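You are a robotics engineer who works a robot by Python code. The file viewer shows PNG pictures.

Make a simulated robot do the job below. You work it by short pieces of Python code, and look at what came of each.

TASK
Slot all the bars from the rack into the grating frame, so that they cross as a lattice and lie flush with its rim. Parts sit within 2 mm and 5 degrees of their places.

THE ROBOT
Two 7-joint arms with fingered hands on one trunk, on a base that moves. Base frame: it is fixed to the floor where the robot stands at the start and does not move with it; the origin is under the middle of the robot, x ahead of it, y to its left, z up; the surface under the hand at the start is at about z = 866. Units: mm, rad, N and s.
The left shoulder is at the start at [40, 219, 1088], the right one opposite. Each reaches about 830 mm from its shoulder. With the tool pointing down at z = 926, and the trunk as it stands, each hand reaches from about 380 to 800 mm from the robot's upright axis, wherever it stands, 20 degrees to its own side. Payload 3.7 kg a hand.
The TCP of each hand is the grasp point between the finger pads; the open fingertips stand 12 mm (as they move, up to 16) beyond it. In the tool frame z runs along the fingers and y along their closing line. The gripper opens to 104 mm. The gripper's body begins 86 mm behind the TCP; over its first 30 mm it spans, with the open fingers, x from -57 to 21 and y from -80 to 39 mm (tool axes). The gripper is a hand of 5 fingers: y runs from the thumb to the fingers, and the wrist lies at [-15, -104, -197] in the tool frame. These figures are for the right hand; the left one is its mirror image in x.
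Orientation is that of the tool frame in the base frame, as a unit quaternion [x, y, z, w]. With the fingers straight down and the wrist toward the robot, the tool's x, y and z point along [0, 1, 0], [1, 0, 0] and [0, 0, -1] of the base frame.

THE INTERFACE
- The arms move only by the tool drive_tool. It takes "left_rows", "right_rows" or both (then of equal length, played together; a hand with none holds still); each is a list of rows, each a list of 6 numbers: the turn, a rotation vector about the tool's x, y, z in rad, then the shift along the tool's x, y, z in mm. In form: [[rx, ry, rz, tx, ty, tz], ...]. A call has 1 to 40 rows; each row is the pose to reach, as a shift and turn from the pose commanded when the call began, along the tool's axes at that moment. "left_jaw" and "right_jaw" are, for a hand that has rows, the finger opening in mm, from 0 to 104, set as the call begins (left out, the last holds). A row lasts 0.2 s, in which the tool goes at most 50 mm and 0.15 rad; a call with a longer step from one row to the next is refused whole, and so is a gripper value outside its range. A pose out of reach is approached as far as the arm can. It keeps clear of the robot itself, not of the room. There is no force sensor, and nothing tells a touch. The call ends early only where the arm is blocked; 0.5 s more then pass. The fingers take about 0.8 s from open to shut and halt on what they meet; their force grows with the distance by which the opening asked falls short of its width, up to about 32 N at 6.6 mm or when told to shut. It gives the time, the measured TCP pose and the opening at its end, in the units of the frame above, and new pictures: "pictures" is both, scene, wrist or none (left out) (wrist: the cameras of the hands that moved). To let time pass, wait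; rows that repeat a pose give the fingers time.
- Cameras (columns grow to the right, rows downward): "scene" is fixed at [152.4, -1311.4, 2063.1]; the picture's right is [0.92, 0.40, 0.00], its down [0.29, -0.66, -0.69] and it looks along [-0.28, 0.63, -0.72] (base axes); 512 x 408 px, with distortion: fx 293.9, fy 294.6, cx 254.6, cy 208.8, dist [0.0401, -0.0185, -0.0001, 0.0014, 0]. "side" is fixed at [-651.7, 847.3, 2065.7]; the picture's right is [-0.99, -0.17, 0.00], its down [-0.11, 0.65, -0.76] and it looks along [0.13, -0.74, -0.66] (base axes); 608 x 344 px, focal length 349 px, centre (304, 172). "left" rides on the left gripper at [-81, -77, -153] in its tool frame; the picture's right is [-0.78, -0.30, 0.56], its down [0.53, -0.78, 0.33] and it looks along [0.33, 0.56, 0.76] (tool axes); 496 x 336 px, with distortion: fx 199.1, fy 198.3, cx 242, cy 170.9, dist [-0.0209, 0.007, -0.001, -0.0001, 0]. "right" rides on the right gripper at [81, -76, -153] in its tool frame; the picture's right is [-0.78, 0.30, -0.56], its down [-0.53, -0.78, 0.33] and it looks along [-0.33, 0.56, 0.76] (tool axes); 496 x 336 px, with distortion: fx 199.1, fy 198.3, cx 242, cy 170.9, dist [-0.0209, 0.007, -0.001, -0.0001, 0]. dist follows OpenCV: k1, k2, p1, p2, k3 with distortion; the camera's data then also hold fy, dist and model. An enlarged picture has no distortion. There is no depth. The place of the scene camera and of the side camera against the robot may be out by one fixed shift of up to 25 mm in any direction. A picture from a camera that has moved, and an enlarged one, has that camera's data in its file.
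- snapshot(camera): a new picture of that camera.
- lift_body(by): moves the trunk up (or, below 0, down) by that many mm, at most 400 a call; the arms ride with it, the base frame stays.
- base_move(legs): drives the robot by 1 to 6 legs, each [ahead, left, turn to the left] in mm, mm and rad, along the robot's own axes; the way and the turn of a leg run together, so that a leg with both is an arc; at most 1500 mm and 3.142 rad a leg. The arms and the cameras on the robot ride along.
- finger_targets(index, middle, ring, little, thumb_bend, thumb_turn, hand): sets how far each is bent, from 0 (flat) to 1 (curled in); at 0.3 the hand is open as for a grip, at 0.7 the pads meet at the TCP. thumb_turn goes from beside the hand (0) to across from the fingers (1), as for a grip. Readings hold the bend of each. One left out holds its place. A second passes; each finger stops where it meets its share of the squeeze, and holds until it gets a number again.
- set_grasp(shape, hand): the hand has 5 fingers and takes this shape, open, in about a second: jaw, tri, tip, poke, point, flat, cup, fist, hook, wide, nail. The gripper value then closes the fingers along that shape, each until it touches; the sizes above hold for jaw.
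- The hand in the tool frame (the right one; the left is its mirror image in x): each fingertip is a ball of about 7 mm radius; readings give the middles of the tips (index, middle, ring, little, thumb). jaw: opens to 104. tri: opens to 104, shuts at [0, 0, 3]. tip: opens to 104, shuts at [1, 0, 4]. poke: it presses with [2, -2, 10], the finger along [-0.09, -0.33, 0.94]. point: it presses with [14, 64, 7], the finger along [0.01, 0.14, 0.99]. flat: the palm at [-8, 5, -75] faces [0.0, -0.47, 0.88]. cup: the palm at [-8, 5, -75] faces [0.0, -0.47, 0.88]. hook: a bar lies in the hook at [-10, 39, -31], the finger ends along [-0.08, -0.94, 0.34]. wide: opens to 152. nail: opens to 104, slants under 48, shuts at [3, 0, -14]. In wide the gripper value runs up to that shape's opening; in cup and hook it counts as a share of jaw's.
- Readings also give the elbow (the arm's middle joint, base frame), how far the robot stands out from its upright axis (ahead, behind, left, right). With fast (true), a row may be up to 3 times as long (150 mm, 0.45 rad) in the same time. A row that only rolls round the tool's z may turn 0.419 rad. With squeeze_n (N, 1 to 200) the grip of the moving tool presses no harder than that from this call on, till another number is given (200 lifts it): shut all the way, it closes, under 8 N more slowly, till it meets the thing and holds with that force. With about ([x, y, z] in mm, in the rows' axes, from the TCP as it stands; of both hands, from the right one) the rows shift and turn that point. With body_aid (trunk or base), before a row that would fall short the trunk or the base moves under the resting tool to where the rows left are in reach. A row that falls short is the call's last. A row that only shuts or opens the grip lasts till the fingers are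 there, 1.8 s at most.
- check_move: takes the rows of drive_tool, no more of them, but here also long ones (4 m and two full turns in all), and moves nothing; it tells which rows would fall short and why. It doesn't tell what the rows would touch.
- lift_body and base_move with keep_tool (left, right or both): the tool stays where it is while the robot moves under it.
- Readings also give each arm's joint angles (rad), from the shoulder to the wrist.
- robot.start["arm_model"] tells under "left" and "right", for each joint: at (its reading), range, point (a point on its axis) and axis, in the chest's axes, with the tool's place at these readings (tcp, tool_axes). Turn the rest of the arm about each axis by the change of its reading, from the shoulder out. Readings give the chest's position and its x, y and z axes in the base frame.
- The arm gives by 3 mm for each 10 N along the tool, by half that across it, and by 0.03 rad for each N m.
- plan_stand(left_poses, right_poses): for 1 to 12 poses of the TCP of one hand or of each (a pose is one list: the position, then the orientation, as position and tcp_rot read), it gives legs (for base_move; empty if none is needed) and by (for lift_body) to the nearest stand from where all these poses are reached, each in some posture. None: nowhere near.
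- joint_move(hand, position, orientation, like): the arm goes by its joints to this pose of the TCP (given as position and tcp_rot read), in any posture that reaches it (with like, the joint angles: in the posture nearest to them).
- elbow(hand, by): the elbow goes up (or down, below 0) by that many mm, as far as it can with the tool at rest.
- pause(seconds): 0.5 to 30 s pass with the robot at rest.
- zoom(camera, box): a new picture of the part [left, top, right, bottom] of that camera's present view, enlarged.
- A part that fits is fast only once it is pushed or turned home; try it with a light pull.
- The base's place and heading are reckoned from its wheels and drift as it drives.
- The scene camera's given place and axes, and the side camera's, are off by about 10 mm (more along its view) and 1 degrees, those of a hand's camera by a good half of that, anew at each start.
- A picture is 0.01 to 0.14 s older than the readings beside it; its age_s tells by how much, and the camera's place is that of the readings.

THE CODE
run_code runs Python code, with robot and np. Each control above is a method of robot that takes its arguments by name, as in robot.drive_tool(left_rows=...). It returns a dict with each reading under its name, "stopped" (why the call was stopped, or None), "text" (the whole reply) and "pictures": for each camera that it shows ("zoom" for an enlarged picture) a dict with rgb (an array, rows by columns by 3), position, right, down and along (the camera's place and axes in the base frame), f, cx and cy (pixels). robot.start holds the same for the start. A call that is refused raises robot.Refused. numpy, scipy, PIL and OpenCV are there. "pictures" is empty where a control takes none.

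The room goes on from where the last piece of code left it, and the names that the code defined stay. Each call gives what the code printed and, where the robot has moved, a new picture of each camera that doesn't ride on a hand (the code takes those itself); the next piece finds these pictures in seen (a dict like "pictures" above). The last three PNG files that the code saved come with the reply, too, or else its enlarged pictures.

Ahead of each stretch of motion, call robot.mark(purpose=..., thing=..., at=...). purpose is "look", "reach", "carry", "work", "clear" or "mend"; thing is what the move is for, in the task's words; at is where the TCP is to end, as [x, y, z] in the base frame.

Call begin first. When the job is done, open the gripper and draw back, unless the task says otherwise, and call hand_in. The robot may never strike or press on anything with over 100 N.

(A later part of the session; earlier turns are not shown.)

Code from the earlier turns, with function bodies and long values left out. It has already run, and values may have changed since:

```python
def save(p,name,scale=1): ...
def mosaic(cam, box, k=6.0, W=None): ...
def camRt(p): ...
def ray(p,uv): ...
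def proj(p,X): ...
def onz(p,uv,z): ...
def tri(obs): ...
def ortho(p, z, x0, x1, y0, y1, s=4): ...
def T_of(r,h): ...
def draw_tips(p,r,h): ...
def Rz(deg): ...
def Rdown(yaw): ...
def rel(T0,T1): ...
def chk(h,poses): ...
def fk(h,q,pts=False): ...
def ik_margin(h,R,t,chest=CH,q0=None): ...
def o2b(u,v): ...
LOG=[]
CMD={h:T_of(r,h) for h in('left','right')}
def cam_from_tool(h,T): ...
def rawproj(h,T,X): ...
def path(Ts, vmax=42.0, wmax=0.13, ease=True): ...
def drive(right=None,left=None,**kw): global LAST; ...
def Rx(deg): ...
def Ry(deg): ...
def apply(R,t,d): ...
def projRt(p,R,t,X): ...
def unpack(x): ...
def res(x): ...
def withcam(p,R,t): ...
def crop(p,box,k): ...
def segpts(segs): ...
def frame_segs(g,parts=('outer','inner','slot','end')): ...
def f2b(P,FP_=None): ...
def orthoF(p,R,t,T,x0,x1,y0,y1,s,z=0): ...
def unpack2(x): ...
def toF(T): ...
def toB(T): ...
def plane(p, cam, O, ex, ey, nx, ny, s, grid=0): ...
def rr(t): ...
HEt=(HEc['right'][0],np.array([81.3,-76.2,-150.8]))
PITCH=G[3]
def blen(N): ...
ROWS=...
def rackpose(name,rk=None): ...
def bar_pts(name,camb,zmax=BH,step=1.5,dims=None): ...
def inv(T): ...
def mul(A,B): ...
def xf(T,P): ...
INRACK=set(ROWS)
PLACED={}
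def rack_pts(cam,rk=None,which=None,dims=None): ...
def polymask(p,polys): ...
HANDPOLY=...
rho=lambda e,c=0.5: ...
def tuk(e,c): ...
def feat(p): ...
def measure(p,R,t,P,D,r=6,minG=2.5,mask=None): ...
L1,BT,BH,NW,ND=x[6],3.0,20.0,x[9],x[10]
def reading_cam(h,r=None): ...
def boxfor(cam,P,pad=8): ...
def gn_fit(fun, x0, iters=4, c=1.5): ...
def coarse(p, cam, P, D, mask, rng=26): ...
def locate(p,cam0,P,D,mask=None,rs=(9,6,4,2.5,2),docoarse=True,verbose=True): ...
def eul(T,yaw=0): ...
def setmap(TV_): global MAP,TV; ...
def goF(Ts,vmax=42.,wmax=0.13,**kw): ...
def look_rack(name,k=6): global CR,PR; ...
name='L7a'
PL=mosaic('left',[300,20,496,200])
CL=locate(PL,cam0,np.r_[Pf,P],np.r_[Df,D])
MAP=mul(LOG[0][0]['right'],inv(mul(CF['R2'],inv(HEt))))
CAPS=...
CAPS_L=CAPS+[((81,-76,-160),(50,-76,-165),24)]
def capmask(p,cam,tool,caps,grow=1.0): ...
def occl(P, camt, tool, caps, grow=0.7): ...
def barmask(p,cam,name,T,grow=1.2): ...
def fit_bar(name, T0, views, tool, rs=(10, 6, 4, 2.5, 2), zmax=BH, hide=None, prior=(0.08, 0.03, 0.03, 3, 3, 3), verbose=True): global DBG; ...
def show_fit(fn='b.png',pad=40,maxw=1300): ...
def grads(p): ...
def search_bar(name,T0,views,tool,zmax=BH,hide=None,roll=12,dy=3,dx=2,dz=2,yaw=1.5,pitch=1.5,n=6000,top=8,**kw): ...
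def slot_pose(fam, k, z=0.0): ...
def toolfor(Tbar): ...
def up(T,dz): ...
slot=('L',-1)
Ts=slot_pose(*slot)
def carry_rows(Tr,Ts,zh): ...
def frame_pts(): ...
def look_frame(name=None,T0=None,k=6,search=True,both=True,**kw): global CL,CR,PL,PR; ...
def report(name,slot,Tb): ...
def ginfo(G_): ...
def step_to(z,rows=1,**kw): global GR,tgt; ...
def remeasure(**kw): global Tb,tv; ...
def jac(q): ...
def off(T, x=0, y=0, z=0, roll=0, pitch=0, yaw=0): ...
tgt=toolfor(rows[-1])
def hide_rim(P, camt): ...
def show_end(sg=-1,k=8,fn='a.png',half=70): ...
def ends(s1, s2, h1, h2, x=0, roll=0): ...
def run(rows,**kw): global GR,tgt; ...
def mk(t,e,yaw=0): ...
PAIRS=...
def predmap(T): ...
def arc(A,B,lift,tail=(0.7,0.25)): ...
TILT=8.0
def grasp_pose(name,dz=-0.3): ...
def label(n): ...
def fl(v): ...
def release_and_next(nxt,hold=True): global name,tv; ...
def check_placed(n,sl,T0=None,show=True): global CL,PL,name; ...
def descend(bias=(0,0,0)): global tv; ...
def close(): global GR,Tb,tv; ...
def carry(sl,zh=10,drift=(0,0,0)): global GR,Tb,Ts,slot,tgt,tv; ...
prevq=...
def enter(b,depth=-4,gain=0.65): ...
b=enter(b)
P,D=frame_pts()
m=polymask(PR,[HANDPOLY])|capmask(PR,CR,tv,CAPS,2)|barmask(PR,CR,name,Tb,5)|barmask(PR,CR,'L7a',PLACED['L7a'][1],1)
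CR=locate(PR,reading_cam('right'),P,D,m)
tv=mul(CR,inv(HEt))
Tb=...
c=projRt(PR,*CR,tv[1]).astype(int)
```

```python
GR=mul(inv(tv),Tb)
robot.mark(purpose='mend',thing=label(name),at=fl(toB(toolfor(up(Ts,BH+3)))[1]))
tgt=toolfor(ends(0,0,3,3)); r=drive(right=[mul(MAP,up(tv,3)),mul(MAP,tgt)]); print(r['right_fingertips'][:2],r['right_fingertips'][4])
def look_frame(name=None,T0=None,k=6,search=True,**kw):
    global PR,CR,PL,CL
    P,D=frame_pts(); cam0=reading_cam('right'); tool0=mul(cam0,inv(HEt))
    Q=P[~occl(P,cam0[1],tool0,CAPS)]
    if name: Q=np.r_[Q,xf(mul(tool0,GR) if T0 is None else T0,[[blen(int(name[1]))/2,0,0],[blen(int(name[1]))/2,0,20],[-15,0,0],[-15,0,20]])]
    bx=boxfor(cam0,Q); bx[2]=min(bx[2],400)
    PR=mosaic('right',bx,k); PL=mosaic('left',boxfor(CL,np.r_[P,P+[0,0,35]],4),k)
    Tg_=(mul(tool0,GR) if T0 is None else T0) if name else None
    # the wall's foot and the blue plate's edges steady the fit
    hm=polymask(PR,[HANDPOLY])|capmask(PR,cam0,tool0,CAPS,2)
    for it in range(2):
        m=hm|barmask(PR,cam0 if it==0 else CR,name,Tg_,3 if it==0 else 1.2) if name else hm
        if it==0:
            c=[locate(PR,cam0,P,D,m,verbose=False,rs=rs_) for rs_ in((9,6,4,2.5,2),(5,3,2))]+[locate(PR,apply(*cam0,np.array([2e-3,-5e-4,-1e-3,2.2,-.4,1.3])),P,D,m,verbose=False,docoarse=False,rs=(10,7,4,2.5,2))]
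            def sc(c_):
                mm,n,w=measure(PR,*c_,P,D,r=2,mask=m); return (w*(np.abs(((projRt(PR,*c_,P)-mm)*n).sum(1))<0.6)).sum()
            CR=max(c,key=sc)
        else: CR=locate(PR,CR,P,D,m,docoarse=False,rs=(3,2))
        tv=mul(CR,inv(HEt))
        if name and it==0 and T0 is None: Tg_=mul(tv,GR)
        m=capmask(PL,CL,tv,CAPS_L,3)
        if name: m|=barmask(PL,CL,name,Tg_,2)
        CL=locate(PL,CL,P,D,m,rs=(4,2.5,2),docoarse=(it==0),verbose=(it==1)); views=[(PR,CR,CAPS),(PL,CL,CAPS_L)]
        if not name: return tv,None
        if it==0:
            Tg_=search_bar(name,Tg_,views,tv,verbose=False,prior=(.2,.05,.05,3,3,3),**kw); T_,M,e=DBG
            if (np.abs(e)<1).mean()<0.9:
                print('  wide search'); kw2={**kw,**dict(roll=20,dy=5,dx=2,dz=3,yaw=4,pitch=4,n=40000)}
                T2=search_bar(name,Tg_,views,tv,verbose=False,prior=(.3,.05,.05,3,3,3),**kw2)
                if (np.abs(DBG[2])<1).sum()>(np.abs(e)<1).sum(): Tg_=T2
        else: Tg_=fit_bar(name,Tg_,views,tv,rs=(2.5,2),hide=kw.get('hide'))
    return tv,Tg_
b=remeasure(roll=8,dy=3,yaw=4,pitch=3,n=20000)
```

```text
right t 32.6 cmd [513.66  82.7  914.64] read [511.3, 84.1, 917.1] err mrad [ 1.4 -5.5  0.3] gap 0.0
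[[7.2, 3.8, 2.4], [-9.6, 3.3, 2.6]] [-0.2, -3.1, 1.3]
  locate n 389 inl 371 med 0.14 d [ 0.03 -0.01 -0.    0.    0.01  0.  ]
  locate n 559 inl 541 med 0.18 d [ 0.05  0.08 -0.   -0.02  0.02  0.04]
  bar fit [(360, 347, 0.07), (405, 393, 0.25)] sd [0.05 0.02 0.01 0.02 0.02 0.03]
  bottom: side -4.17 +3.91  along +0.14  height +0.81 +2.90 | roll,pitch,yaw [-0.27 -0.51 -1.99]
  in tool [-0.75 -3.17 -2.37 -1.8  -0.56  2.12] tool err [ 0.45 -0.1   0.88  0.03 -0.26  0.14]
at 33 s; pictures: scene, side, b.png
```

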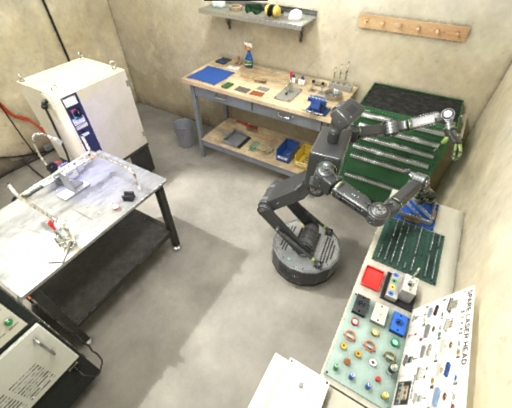

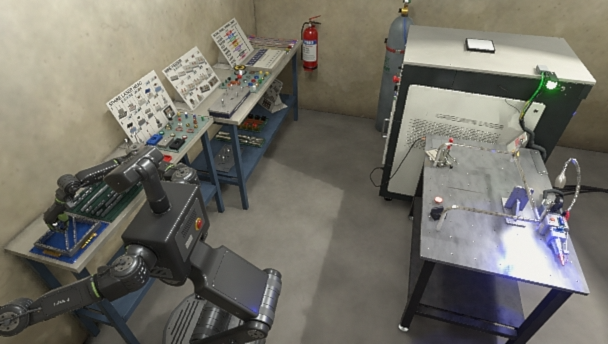

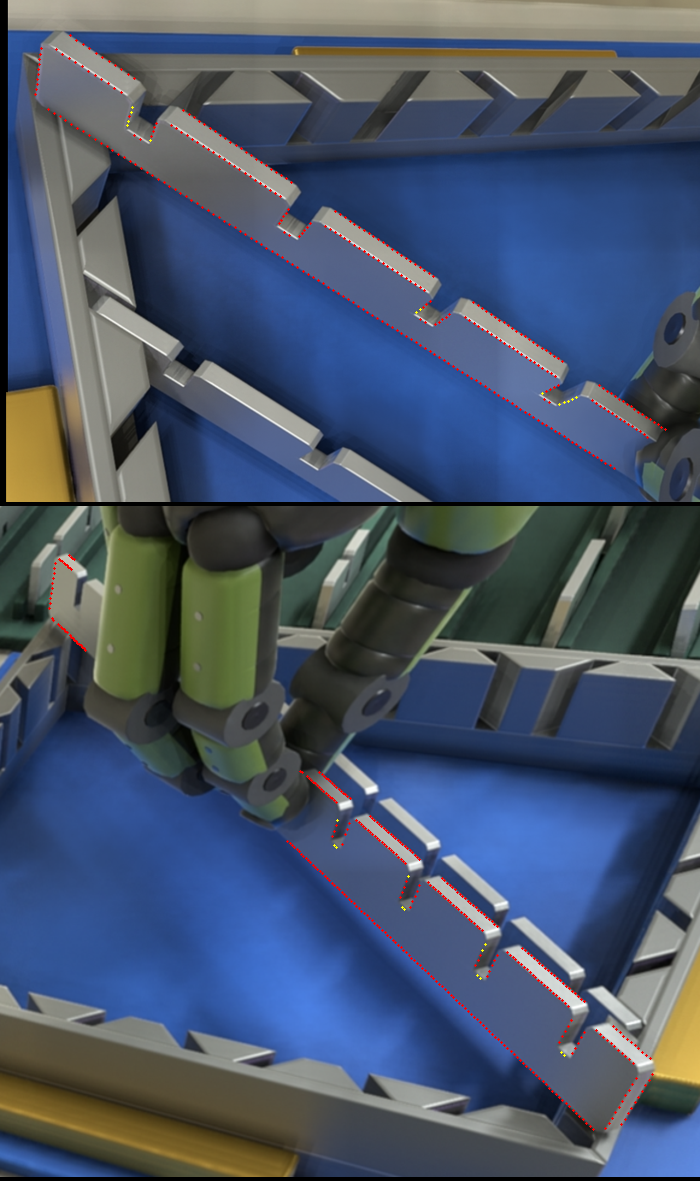

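```python
run([ends(0,0,2.2,2.2)]); b=remeasure(yaw=2.5)
```

```text
right t 33.3 cmd [514.1   82.54 914.98] read [512.1, 85.1, 917.3] err mrad [ 2.  -4.3 -1.1] gap 0.0
  q [1.477, 0.469, -1.321, 1.602, -1.888, 1.206, -2.714] [[7.2, 3.8, 2.4], [-9.6, 3.3, 2.6]] [-0.2, -3.1, 1.3]
  locate n 391 inl 371 med 0.15 d [-0.01  0.03 -0.02 -0.01 -0.    0.  ]
  locate n 562 inl 541 med 0.18 d [ 0.06  0.02  0.   -0.    0.02  0.02]
  bar fit [(360, 344, 0.1), (389, 377, 0.23)] sd [0.05 0.02 0.01 0.02 0.02 0.03]
  bottom: side -0.41 +0.18  along -0.06  height +2.85 +3.09 | roll,pitch,yaw [-0.13 -0.06 -0.14]
  in tool [-0.72 -3.22 -2.45 -1.94 -0.61  2.08] tool err [-0.06 -0.14 -0.68  0.01 -0.01 -0.1 ]
at 33 s; pictures: scene, side, b.png
```

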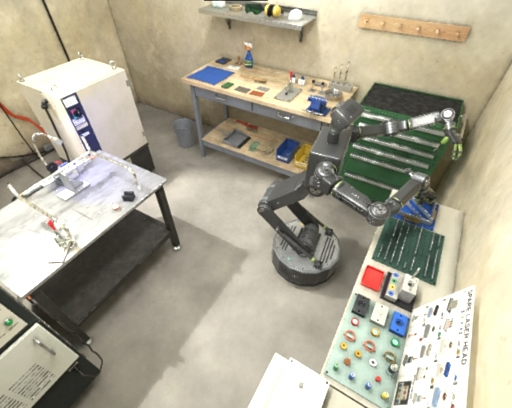

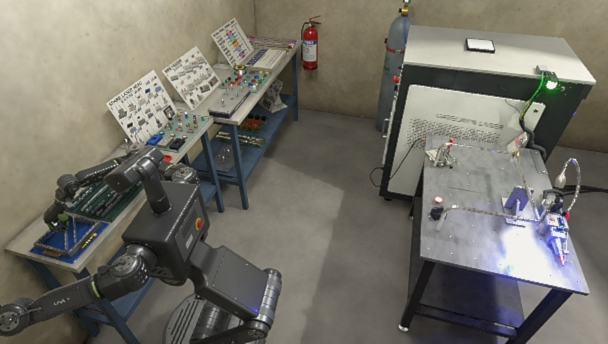

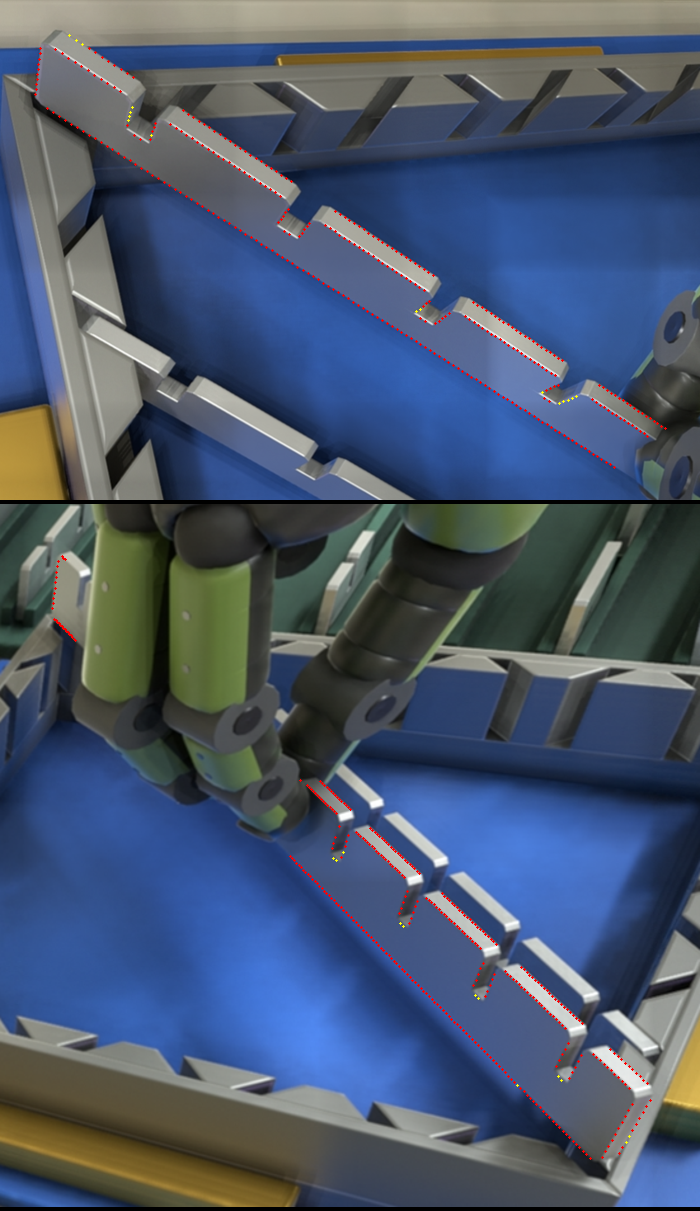

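```python
run([ends(-0.1,0.05,1.2,1.2),ends(-0.1,0.05,-0.2,-0.2),ends(-0.1,0.05,-1.5,-1.5)]); b=remeasure(hide=hide_rim,yaw=2.5,pitch=2)
```

```text
right t 34.1 cmd [514.17  82.68 910.5 ] read [512.1, 84.7, 911.7] err mrad [-0.1 -5.4 -2.9] gap 0.0
  q [1.47, 0.469, -1.326, 1.606, -1.895, 1.199, -2.71] [[7.2, 3.8, 2.4], [-9.6, 3.3, 2.6]] [-0.2, -3.1, 1.3]
  locate n 390 inl 373 med 0.15 d [-0.02  0.03 -0.01 -0.01 -0.    0.  ]
  locate n 544 inl 526 med 0.18 d [-0.03 -0.02 -0.    0.   -0.01 -0.01]
  bar fit [(351, 338, 0.09), (373, 360, 0.13)] sd [0.05 0.03 0.01 0.02 0.02 0.03]
  bottom: side +0.07 -0.13  along +0.66  height -1.14 -2.40 | roll,pitch,yaw [-0.25  0.31  0.05]
  in tool [-0.72 -3.2  -2.41 -2.08 -0.27  2.25] tool err [ 0.56 -0.07  0.24 -0.12 -0.04 -0.09]
at 34 s; pictures: scene, side, b.png
```

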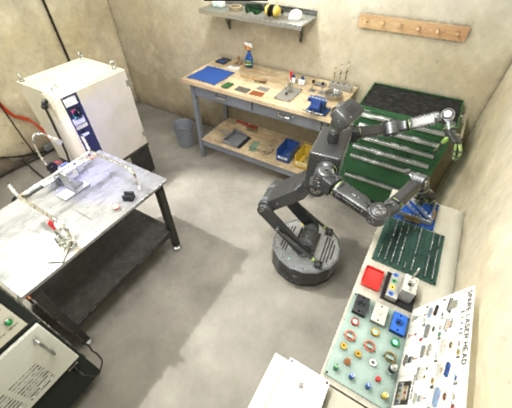

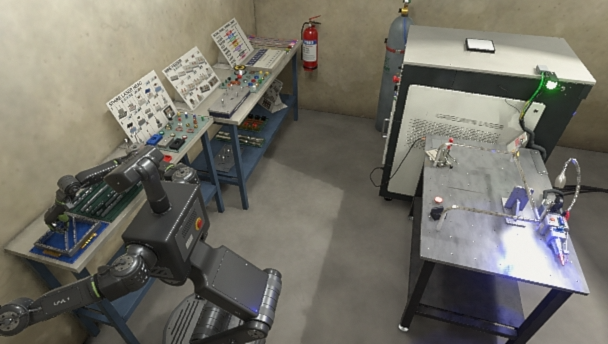

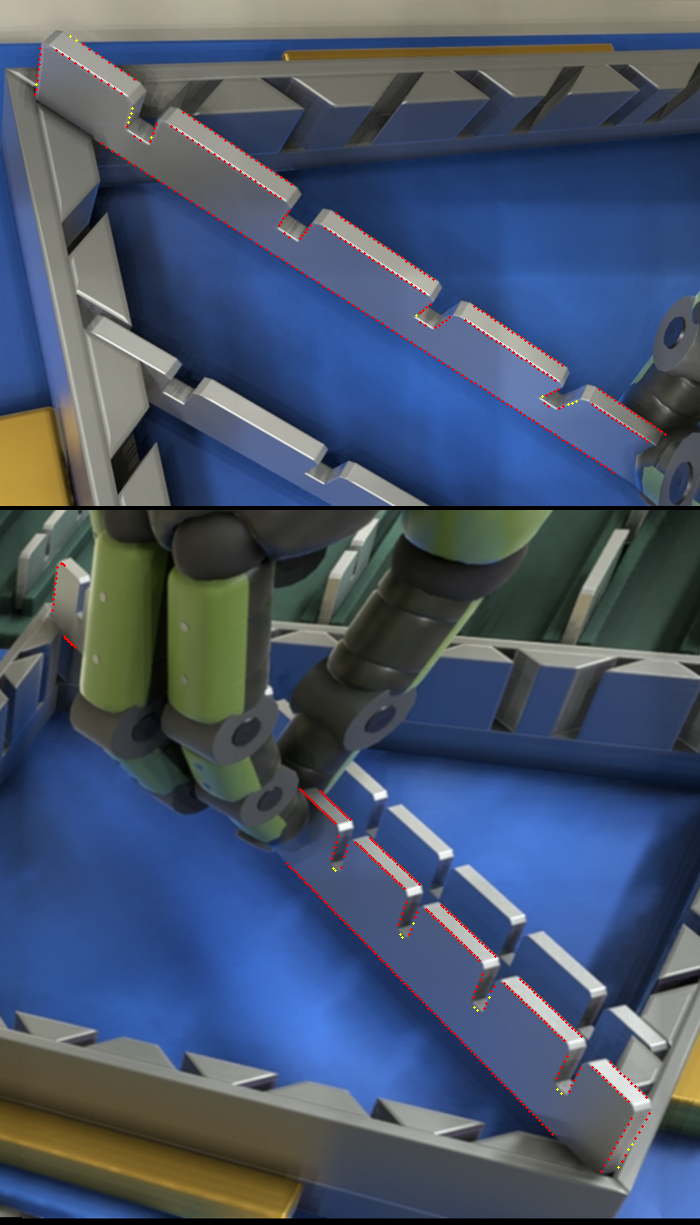

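```python
robot.mark(purpose='carry',thing=label(name),at=fl(toB(toolfor(Ts))[1]))
run([ends(0,0,-2.8,-3.3,0.1),ends(0,0,-5.5,-5.5,0.1),ends(0,0,-9,-9,0.1)]); b=remeasure(hide=hide_rim,yaw=2.5,pitch=2)
if max(-b[0,2],-b[1,2])<-7 and abs(b[0,2]-b[1,2])<3:
    run([ends(0,0,-13,-13),ends(0,0,-17.5,-17.5),ends(0,0,-19.7,-19.7)]); b=remeasure(hide=hide_rim,yaw=2.5,pitch=2)
```

```text
right t 35.1 cmd [514.51  82.43 903.25] read [513.6, 84.4, 904.2] err mrad [-1.8 -8.2 -6.6] gap 0.0
  q [1.459, 0.469, -1.335, 1.602, -1.908, 1.19, -2.712] [[7.2, 3.8, 2.4], [-9.6, 3.3, 2.6]] [-0.2, -3.1, 1.3]
  locate n 375 inl 358 med 0.16 d [-0.03 -0.01 -0.    0.   -0.01  0.  ]
  locate n 543 inl 524 med 0.17 d [ 0.02 -0.   -0.    0.    0.01  0.  ]
  bar fit [(345, 331, 0.09), (346, 332, 0.13)] sd [0.05 0.03 0.01 0.03 0.02 0.03]
  bottom: side +0.43 +0.38  along -0.18  height -10.28 -8.56 | roll,pitch,yaw [-0.57 -0.42  0.01]
  in tool [-0.43 -3.3  -2.35 -2.58 -0.67  2.21] tool err [-0.43  0.31  0.35 -0.06 -0.04  0.06]
right t 36.0 cmd [514.25  82.39 892.94] read [511.7, 84.8, 894.0] err mrad [ 1.5 -2.1 -1.9] gap 0.0
  q [1.443, 0.466, -1.34, 1.592, -1.902, 1.182, -2.719] [[7.2, 3.8, 2.4], [-9.6, 3.3, 2.6]] [-0.2, -3.1, 1.3]
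  locate n 377 inl 361 med 0.18 d [-0.02 -0.04  0.01  0.01 -0.    0.  ]
  locate n 535 inl 519 med 0.18 d [-0.01 -0.02 -0.01  0.01 -0.   -0.01]
  bar fit [(336, 313, 0.09), (302, 295, 0.15)] sd [0.05 0.03 0.02 0.03 0.02 0.04]
  bottom: side +0.03 -0.40  along +0.46  height -18.07 -20.00 | roll,pitch,yaw [-0.42  0.47  0.11]
  in tool [-0.4  -3.26 -2.35 -3.21 -0.5   2.31] tool err [ 0.3  -0.39 -0.64  0.2   0.3  -0.02]
at 36 s; pictures: scene, side, b.png
```

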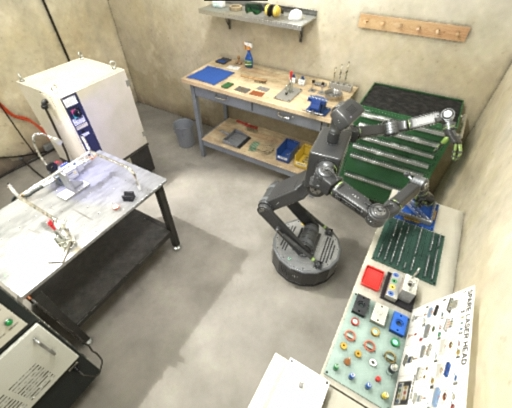

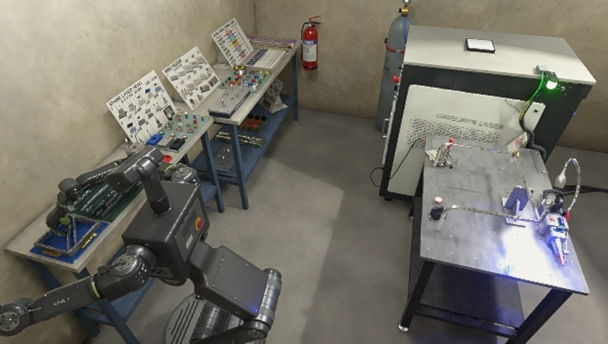

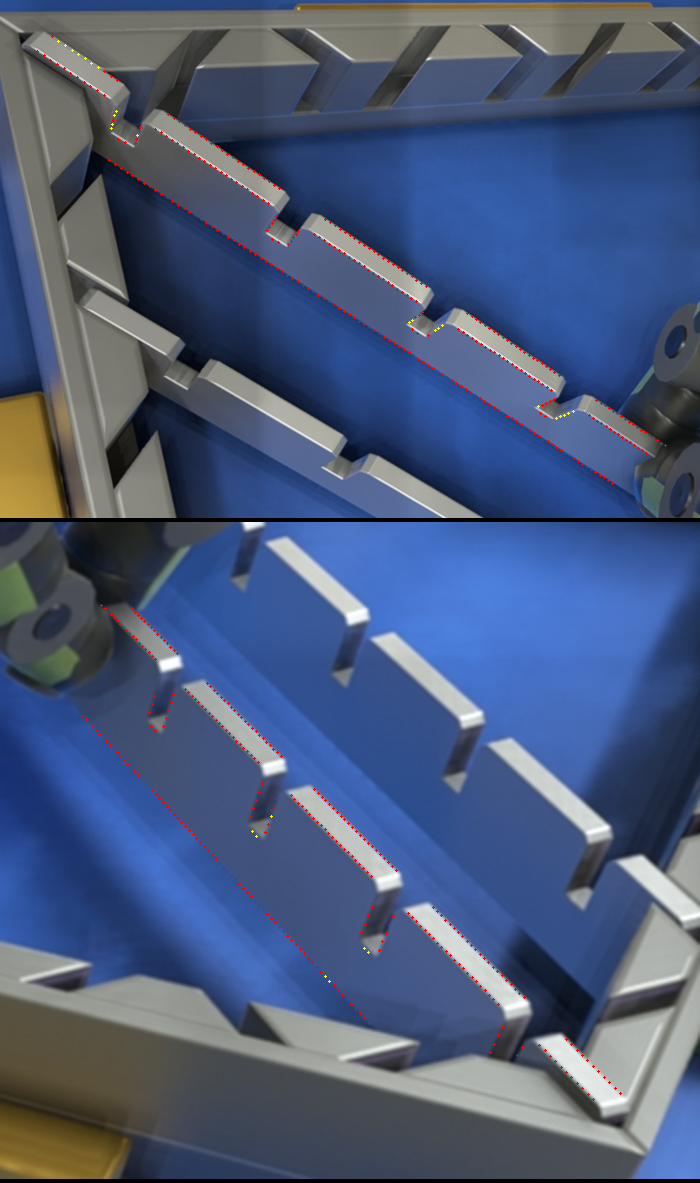

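```python
robot.mark(purpose='clear',thing=label(name),at=fl(up(CMD['right'],15)[1]))
r=drive(right=[CMD['right']],right_jaw=14); print(r['right_fingertips'])
tv,Tb=look_frame(name,T0=Ts,hide=hide_rim,roll=3,dy=1,dx=1,dz=2,yaw=.5,pitch=1); report(name,slot,Tb); print(ginfo(mul(inv(tv),Tb)))
c=projRt(PR,*CR,tv[1]).astype(int); crop(PR,(c[0]-220,c[1]-200,c[0]+200,c[1]+180),1.5).save('a.png')
```

```text
right t 37.3 cmd [514.25  82.39 892.94] read [511.4, 84.4, 894.4] err mrad [ 1.6 -2.1 -3.7] gap 16.0
[[8.4, 13.3, 4.6], [-9.4, 14.6, 2.4], [-24.9, -6.9, -55.1], [-35.4, -7.7, -61.9], [0.0, -18.2, 2.9]]
  locate n 378 inl 363 med 0.16 d [-0.02 -0.01 -0.    0.   -0.    0.  ]
  locate n 534 inl 516 med 0.15 d [-0.03 -0.02  0.01  0.   -0.01 -0.02]
  bar fit [(313, 300, 0.09), (272, 267, 0.17)] sd [0.06 0.04 0.02 0.03 0.02 0.05]
  bottom: side -0.06 -0.14  along -0.42  height -20.04 -20.10 | roll,pitch,yaw [-0.24  0.02  0.02]
[-1.11 -3.29 -1.06 -2.92 -0.96  2.22]
at 37 s; pictures: scene, side, a.png
```

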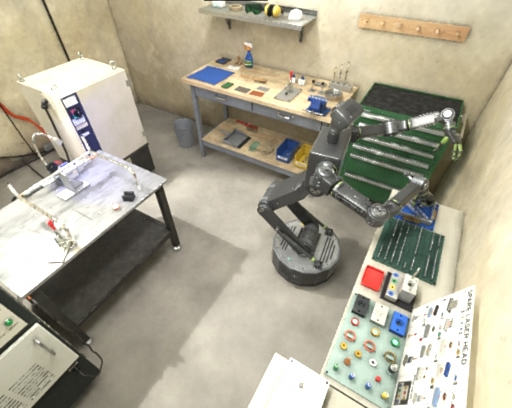

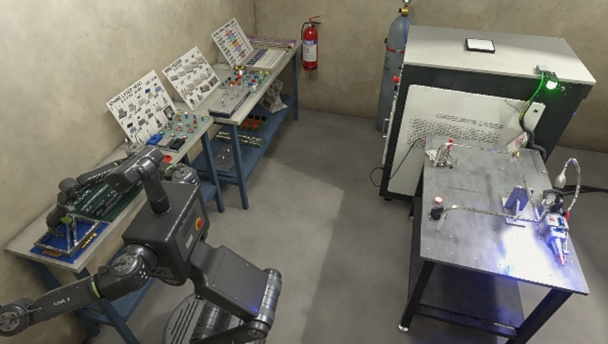

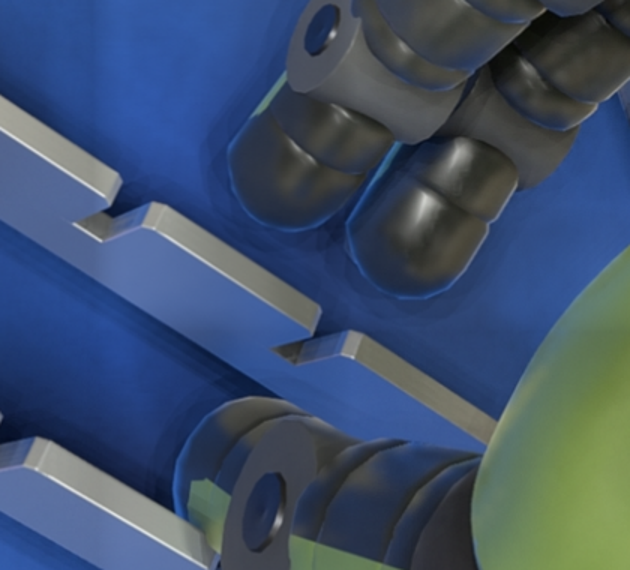

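```python
PLACED[name]=(slot,Tb)
GX={n:(-PITCH/2 if n[0]=='L' and n[1]!='1' else 0.0) for n in ROWS}
def grasp_pose(name,dz=-0.3):
    Tb=rackpose(name); return (Tb[0]@Rx(-TILT),Tb[1]+[0,GX[name],dz])
def release_and_next(nxt,hold=True):
    global tv,name
    A=CMD['right']; H=predmap(up(grasp_pose(nxt),15)); zup=max(5,17-tv[1][2])
    robot.mark(purpose='clear',thing=label(name),at=fl(up(A,zup)[1]))
    if hold: drive(right=[A,up(A,zup*0.4),up(A,zup)],right_jaw=9)
    else: drive(right=[up(A,zup*0.4),up(A,zup)])
    robot.mark(purpose='reach',thing=label(nxt),at=fl(toB(grasp_pose(nxt))[1]))
    drive(right=arc(CMD['right'],H,14),right_jaw=9)
    name=nxt; tv=look_rack(name); PAIRS.append((CMD['right'],tv)); print('  hover err',ginfo(mul(inv(up(grasp_pose(nxt),15)),tv)))
prev=(name,slot); release_and_next('L7b',hold=False); check_placed(*prev); e=descend()
```

```text
right t 38.2 cmd [514.25  82.39 911.2 ] read [512.2, 85.6, 912.9] err mrad [ 1.5 -2.1 -4.5] gap 15.9
right t 41.4 cmd [ 466.49 -265.13  898.31] read [467.5, -264.8, 899.9] err mrad [-4.1 -6.1 -7.5] gap 8.7
  locate n 1078 inl 988 med 0.28 d [ 1.78 -1.07  0.46  0.43 -1.11  1.13]
  tool F [  -2.24 -347.73    4.08] rot [-8.3  -0.36 -0.13]  bar in tool [13.88 -3.66 13.68]
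  hover err [-0.82  1.58  0.77 -0.3  -0.35 -0.15]
  bar fit [(654, 644, 0.07)] sd [0.11 0.07 0.05 0.27 0.2  0.27]
  placed L9  bottom: side +0.10 +0.04  along -0.20  height -19.70 -19.80 | roll,pitch,yaw [0.04 0.03 0.02]
right t 42.4 cmd [ 464.88 -264.    883.87] read [465.3, -262.1, 885.9] err mrad [-4.6 -3.2  0.5] gap 8.7
  locate n 999 inl 912 med 0.31 d [ 3.24  0.47 -1.27 -0.37 -1.33  0.88]
  tool F [  -3.94 -345.9   -10.43] rot [-7.92  0.09  0.39]  bar in tool [11.96 -0.01 -0.33]
  grasp err [ 1.01 -0.03  0.05  0.08  0.06  0.39] F [-0.02  1.01 -0.05] [[9.2, 10.1, 3.5], [-9.6, 10.7, 4.4]] [-0.6, -12.9, 3.1]
at 42 s; pictures: scene, side, a.png, b.png
```

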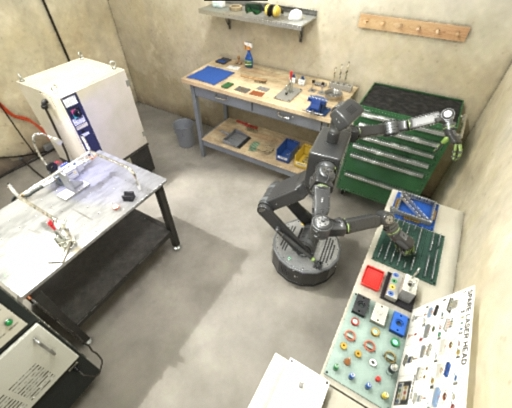

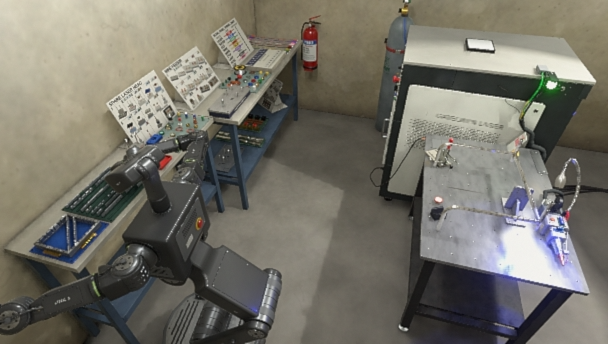

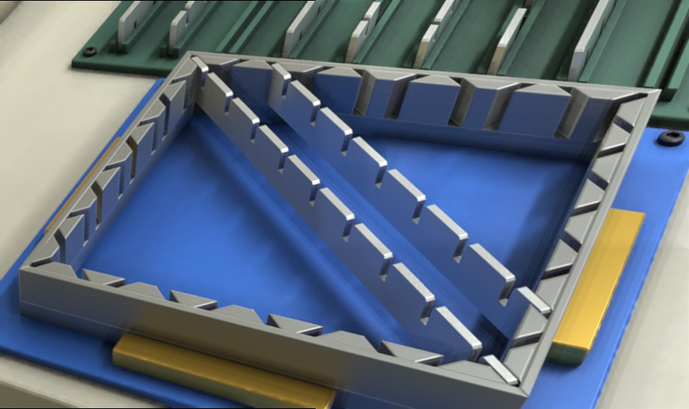

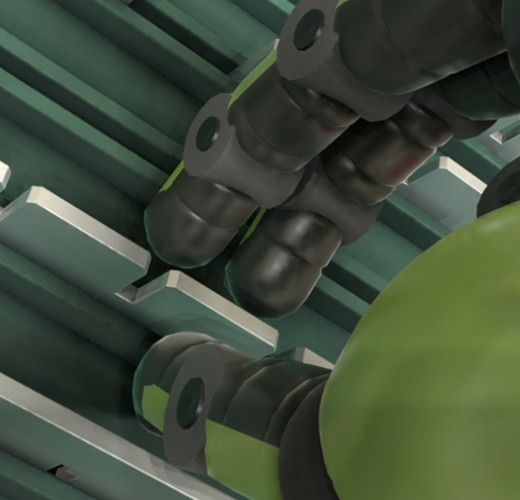

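```python
SQ=10; close(); crop(PR,(880,700,1400,1200),1).save('b.png')
```

```text
right t 43.3 cmd [ 464.88 -264.    883.87] read [465.1, -262.0, 886.0] err mrad [-4.6 -3.2  0.5] gap 0.1
  tips [[9.2, 6.9, 3.5], [-8.8, 6.6, 3.2]] [-0.7, -7.0, 2.8]
  locate n 967 inl 844 med 0.34 d [ 3.47  0.44 -1.19 -0.36 -1.39  0.96]
  tool F [  -4.15 -345.85  -10.31] rot [-7.91  0.11  0.37]  bar in tool [11.91  0.19 -0.18]
  bar fit [(202, 195, 0.08)] sd [0.34 0.22 0.15 0.05 0.15 0.22]
  bar in rack [-0.07  0.35 -0.14 -0.5  -0.08  0.09] in tool [11.84  0.55 -0.27  7.4  -0.2  -0.29]
at 43 s; pictures: scene, side, b.png
```

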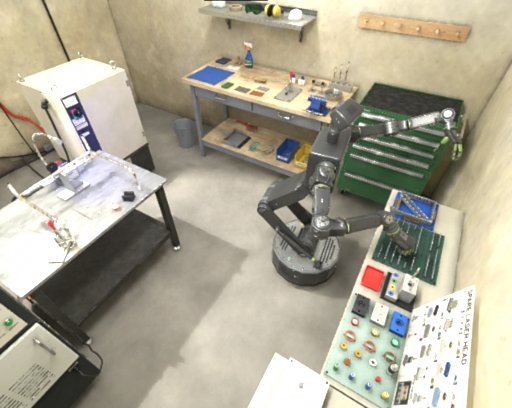

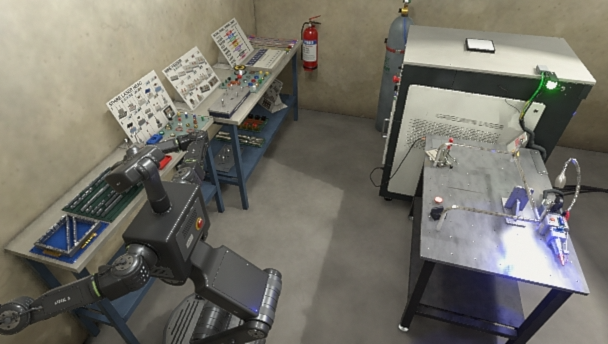

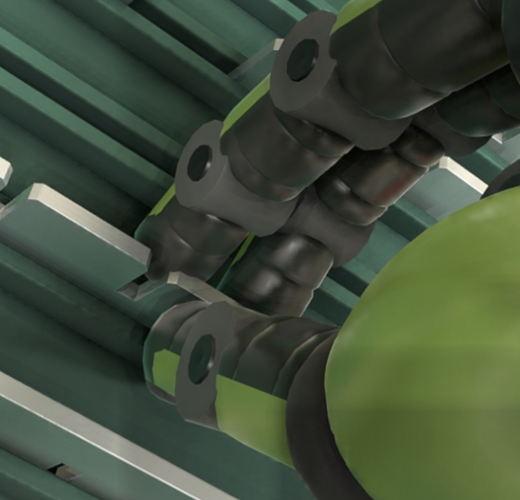

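```python
def carry(sl,zh=10,check=False):
    global slot,Ts,tv,Tb,GR,tgt
    slot=sl; Ts=slot_pose(*sl); Tr=rackpose(name); setmap(tv)
    robot.mark(purpose='carry',thing=label(name),at=fl(toB(toolfor(Ts))[1]))
    W=[mul(MAP,toolfor(up(Tr,z))) for z in(4,16,33)]; A=W[-1]
    if check:
        drive(right=W); INRACK.discard(name); W=[]
        tv=look_rack(name); Tb=search_bar(name,mul(tv,GR),[(PR,CR,CAPS)],tv,roll=8,yaw=4,pitch=4,n=15000); G2=mul(inv(tv),Tb); print('  lifted, in tool',ginfo(G2)); show_fit(maxw=700)
        if np.abs(ginfo(G2)-ginfo(GR))[4]>3 or (np.abs(DBG[2])<1).mean()<0.8: print('STOP'); return None
        GR=G2
    tgt=toolfor(up(Ts,BH+zh)); W+=arc(A,predmap(tgt),20)
    r=drive(right=W); INRACK.discard(name); print('  q',r['right_joint angles'],r['right_fingertips'][:2],r['right_fingertips'][4])
    b=remeasure(roll=6,dy=2,dx=1.5,dz=1.5,yaw=4,pitch=4,n=15000); PAIRS.append((CMD['right'],tv)); return b
b=carry(('L',1),9,check=True)
```

```text
right t 44.4 cmd [ 464.62 -264.06  916.72] read [463.0, -261.2, 918.4] err mrad [-5.9  1.9  2.3] gap 0.1
  locate n 1077 inl 1015 med 0.26 d [ 2.92  0.46 -1.24 -1.06 -1.09  0.56]
  tool F [  -6.6  -346.14   22.84] rot [-7.6   0.52  0.38]  bar in tool [11.9  -1.78 33.09]
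  bar fit [(303, 297, 0.11)] sd [0.08 0.21 0.13 0.05 0.18 0.3 ]
  lifted, in tool [11.42  0.98  0.01  4.55 -1.24  1.17]
right t 47.5 cmd [538.79  87.35 923.99] read [537.3, 88.7, 924.7] err mrad [-4.  -0.9 -5.7] gap 0.1
  q [1.442, 0.485, -1.304, 1.587, -1.951, 1.087, -2.716] [[8.4, 6.2, 4.3], [-8.8, 6.6, 3.2]] [0.0, -5.9, 2.3]
  locate n 329 inl 328 med 0.18 d [-0.03  0.05 -0.07 -0.02 -0.01  0.  ]
  locate n 560 inl 543 med 0.17 d [ 0.04  0.01 -0.01  0.    0.02  0.01]
  bar fit [(303, 293, 0.12), (309, 302, 0.21)] sd [0.06 0.04 0.02 0.03 0.02 0.03]
  bottom: side +0.75 +0.96  along +0.53  height +8.85 +9.82 | roll,pitch,yaw [-0.88 -0.31 -0.07]
  in tool [11.43  1.04 -0.    4.03 -1.6   1.2 ] tool err [ 0.63  0.55 -0.25 -0.35  0.05 -0.13]
at 48 s; pictures: scene, side, b.png
```

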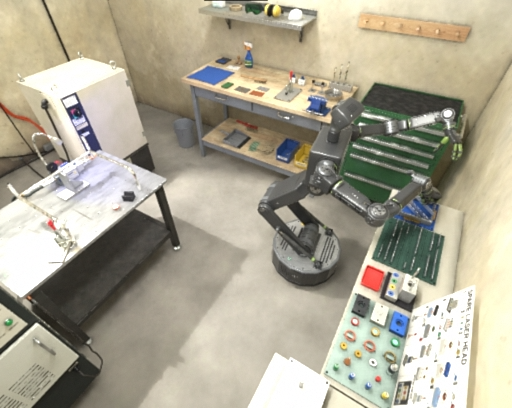

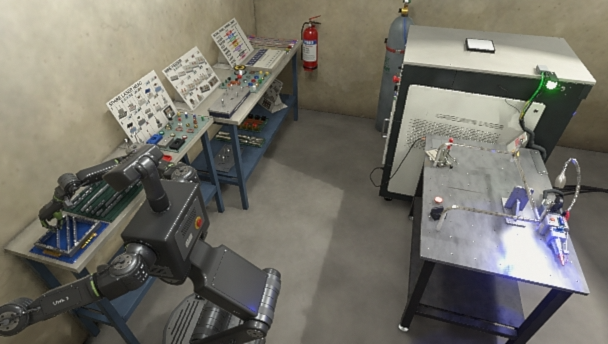

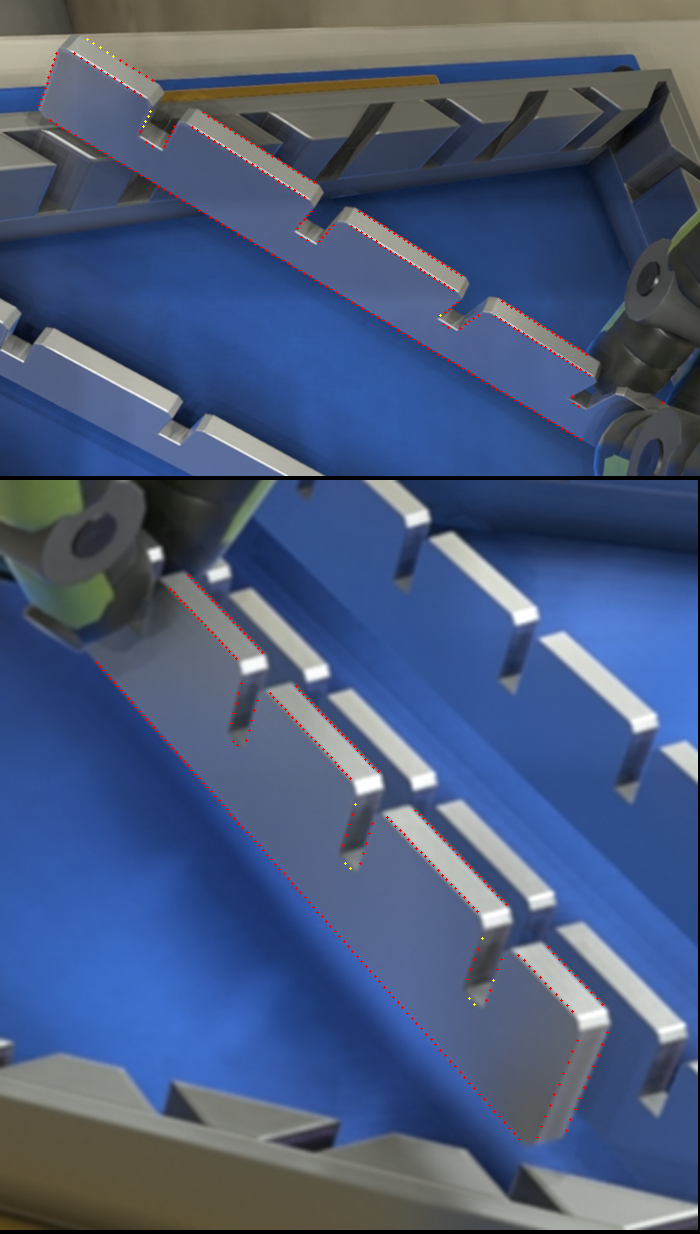

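```python
def state(b): return b[0,1],b[1,1],-b[0,2],-b[1,2],b[2,0]
def place(b,final=-19.7,maxit=6):
    for it in range(maxit):
        s1,s2,h1,h2,x=state(b); hi,lo=max(h1,h2),min(h1,h2); sm=max(abs(s1),abs(s2))
        if (np.abs(DBG[2])<1).mean()<0.8: print('POOR FIT'); return b,False
        if hi<final+2.2: return b,True
        if hi<-0.8 and sm<0.8:
            zs=[z for z in(-3.5,-7,-12,-17) if final+1.5<z<lo-0.5]+[final]
            run([ends(0,0,z+(h1-h2)/4*(i==0 and len(zs)>1),z-(h1-h2)/4*(i==0 and len(zs)>1),0) for i,z in enumerate(zs)])
        elif lo>0.35:
            if sm<0.75 and abs(x)<1.0 and hi<4.6:
                g=0.3; zs=[z for z in(2.5,1.2) if z<lo-0.7]+[-0.2,-1.7]; run([ends(s1*g,s2*g,z,z,x*g) for z in zs])
            else:
                g=0.0 if (sm>2 or lo>5) else 0.3; z=2.3 if lo>3.3 else max(1.2,min(lo,2.3)-0.6)
                run([ends(s1*g,s2*g,(z+lo)/2,(z+lo)/2,x*g)]*(lo>5)+[ends(s1*g,s2*g,z,z,x*g)])
        else: print('CONTACT'); return b,False
        b=remeasure(hide=hide_rim,yaw=2.5,pitch=2.5)
    return b,False
b,ok=place(b); print(ok)
```

```text
Traceback (most recent call last):
  File "code66", line 20, in <module>
    b,ok=place(b); print(ok)
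         ~~~~~^^^
  File "code66", line 16, in place
    run([ends(s1*g,s2*g,(z+lo)/2,(z+lo)/2,x*g)]*(lo>5)+[ends(s1*g,s2*g,z,z,x*g)])
        ~~~~~~~~~~~~~~~~~~~~~~~~~~~~~~~~~~~~~~~^^~~~~~
TypeError: can't multiply sequence by non-int of type 'numpy.bool'
at 48 s; pictures: none, as the robot has not moved
```

```python
def state(b): return tuple(float(v) for v in(b[0,1],b[1,1],-b[0,2],-b[1,2],b[2,0]))
b,ok=place(b); print(ok)
```

```text
right t 48.4 cmd [538.71  86.51 916.9 ] read [536.1, 88.3, 918.1] err mrad [-0.3 -4.3 -5.6] gap 0.1
  q [1.436, 0.48, -1.311, 1.573, -1.943, 1.091, -2.724] [[8.4, 6.2, 4.3], [-7.4, 6.9, 4.5]] [-1.1, -5.3, 2.7]
  locate n 326 inl 302 med 0.21 d [ 0.01  0.02 -0.01 -0.    0.   -0.  ]
  locate n 544 inl 526 med 0.16 d [ 0.   -0.03 -0.    0.01  0.   -0.01]
  bar fit [(303, 296, 0.12), (309, 299, 0.14)] sd [0.06 0.04 0.02 0.03 0.02 0.03]
  bottom: side -2.67 +1.79  along +0.86  height +4.30 +1.58 | roll,pitch,yaw [ 0.7   0.85 -1.41]
  in tool [11.34  0.99 -0.12  4.58 -0.66 -0.08] tool err [ 0.68 -0.07 -0.53  0.16 -0.03 -0.1 ]
right t 48.8 cmd [538.98  86.03 915.32] read [536.0, 89.1, 917.9] err mrad [-3.3 -1.2 -4.5] gap 0.1
  q [1.433, 0.483, -1.318, 1.595, -1.988, 1.089, -2.676] [[8.4, 6.2, 4.3], [-7.4, 6.9, 4.5]] [-1.1, -5.3, 2.7]
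  locate n 321 inl 320 med 0.16 d [-0.04  0.01 -0.03 -0.   -0.01  0.  ]
  locate n 530 inl 513 med 0.16 d [-0.    0.01  0.   -0.   -0.    0.  ]
  bar fit [(304, 296, 0.12), (308, 302, 0.09)] sd [0.06 0.04 0.02 0.03 0.02 0.03]
  bottom: side +0.32 +0.35  along -0.08  height +1.10 +1.50 | roll,pitch,yaw [ 0.05 -0.13 -0.01]
  in tool [11.38  0.93 -0.13  4.69 -0.82 -0.12] tool err [-0.07  0.42 -0.05 -0.06  0.04  0.03]
right t 49.6 cmd [538.77  85.89 912.29] read [536.6, 88.5, 913.6] err mrad [-0.6 -4.3 -3. ] gap 0.1
  q [1.428, 0.485, -1.321, 1.595, -1.993, 1.082, -2.674] [[8.4, 6.2, 4.3], [-7.4, 6.9, 4.5]] [-1.1, -5.3, 2.7]
  locate n 326 inl 321 med 0.18 d [ 0.    0.01 -0.01 -0.   -0.   -0.  ]
  locate n 520 inl 503 med 0.16 d [ 0.01 -0.   -0.    0.    0.    0.  ]
  bar fit [(299, 293, 0.1), (294, 287, 0.09)] sd [0.06 0.04 0.02 0.03 0.02 0.03]
  bottom: side +0.02 +0.00  along -0.54  height -2.23 -2.27 | roll,pitch,yaw [0.04 0.01 0.01]
  in tool [11.34  0.94 -0.09  4.67 -0.71 -0.16] tool err [-0.49 -0.14  0.48  0.05 -0.1   0.05]
right t 50.9 cmd [538.37  86.39 894.85] read [536.5, 88.4, 895.1] err mrad [ 0.1 -4.1 -4.7] gap 0.1
  q [1.398, 0.485, -1.337, 1.595, -2.021, 1.054, -2.669] [[8.4, 6.2, 4.3], [-7.4, 6.9, 4.5]] [-1.1, -5.3, 2.7]
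  locate n 295 inl 255 med 0.4 d [-0.54  0.31 -0.21 -0.05 -0.13  0.06]
  locate n 473 inl 455 med 0.17 d [ 0.01 -0.01 -0.01  0.    0.01 -0.  ]
  bar fit [(277, 273, 0.11), (224, 214, 0.15)] sd [0.06 0.05 0.03 0.03 0.03 0.04]
  bottom: side +0.44 +0.11  along +0.07  height -20.24 -20.46 | roll,pitch,yaw [-0.29  0.07  0.11]
  in tool [11.31  1.03  0.21  4.5  -0.94 -0.03] tool err [ 0.07  0.03  0.42 -0.11  0.3  -0.01]
True
at 51 s; pictures: scene, side, b.png
```

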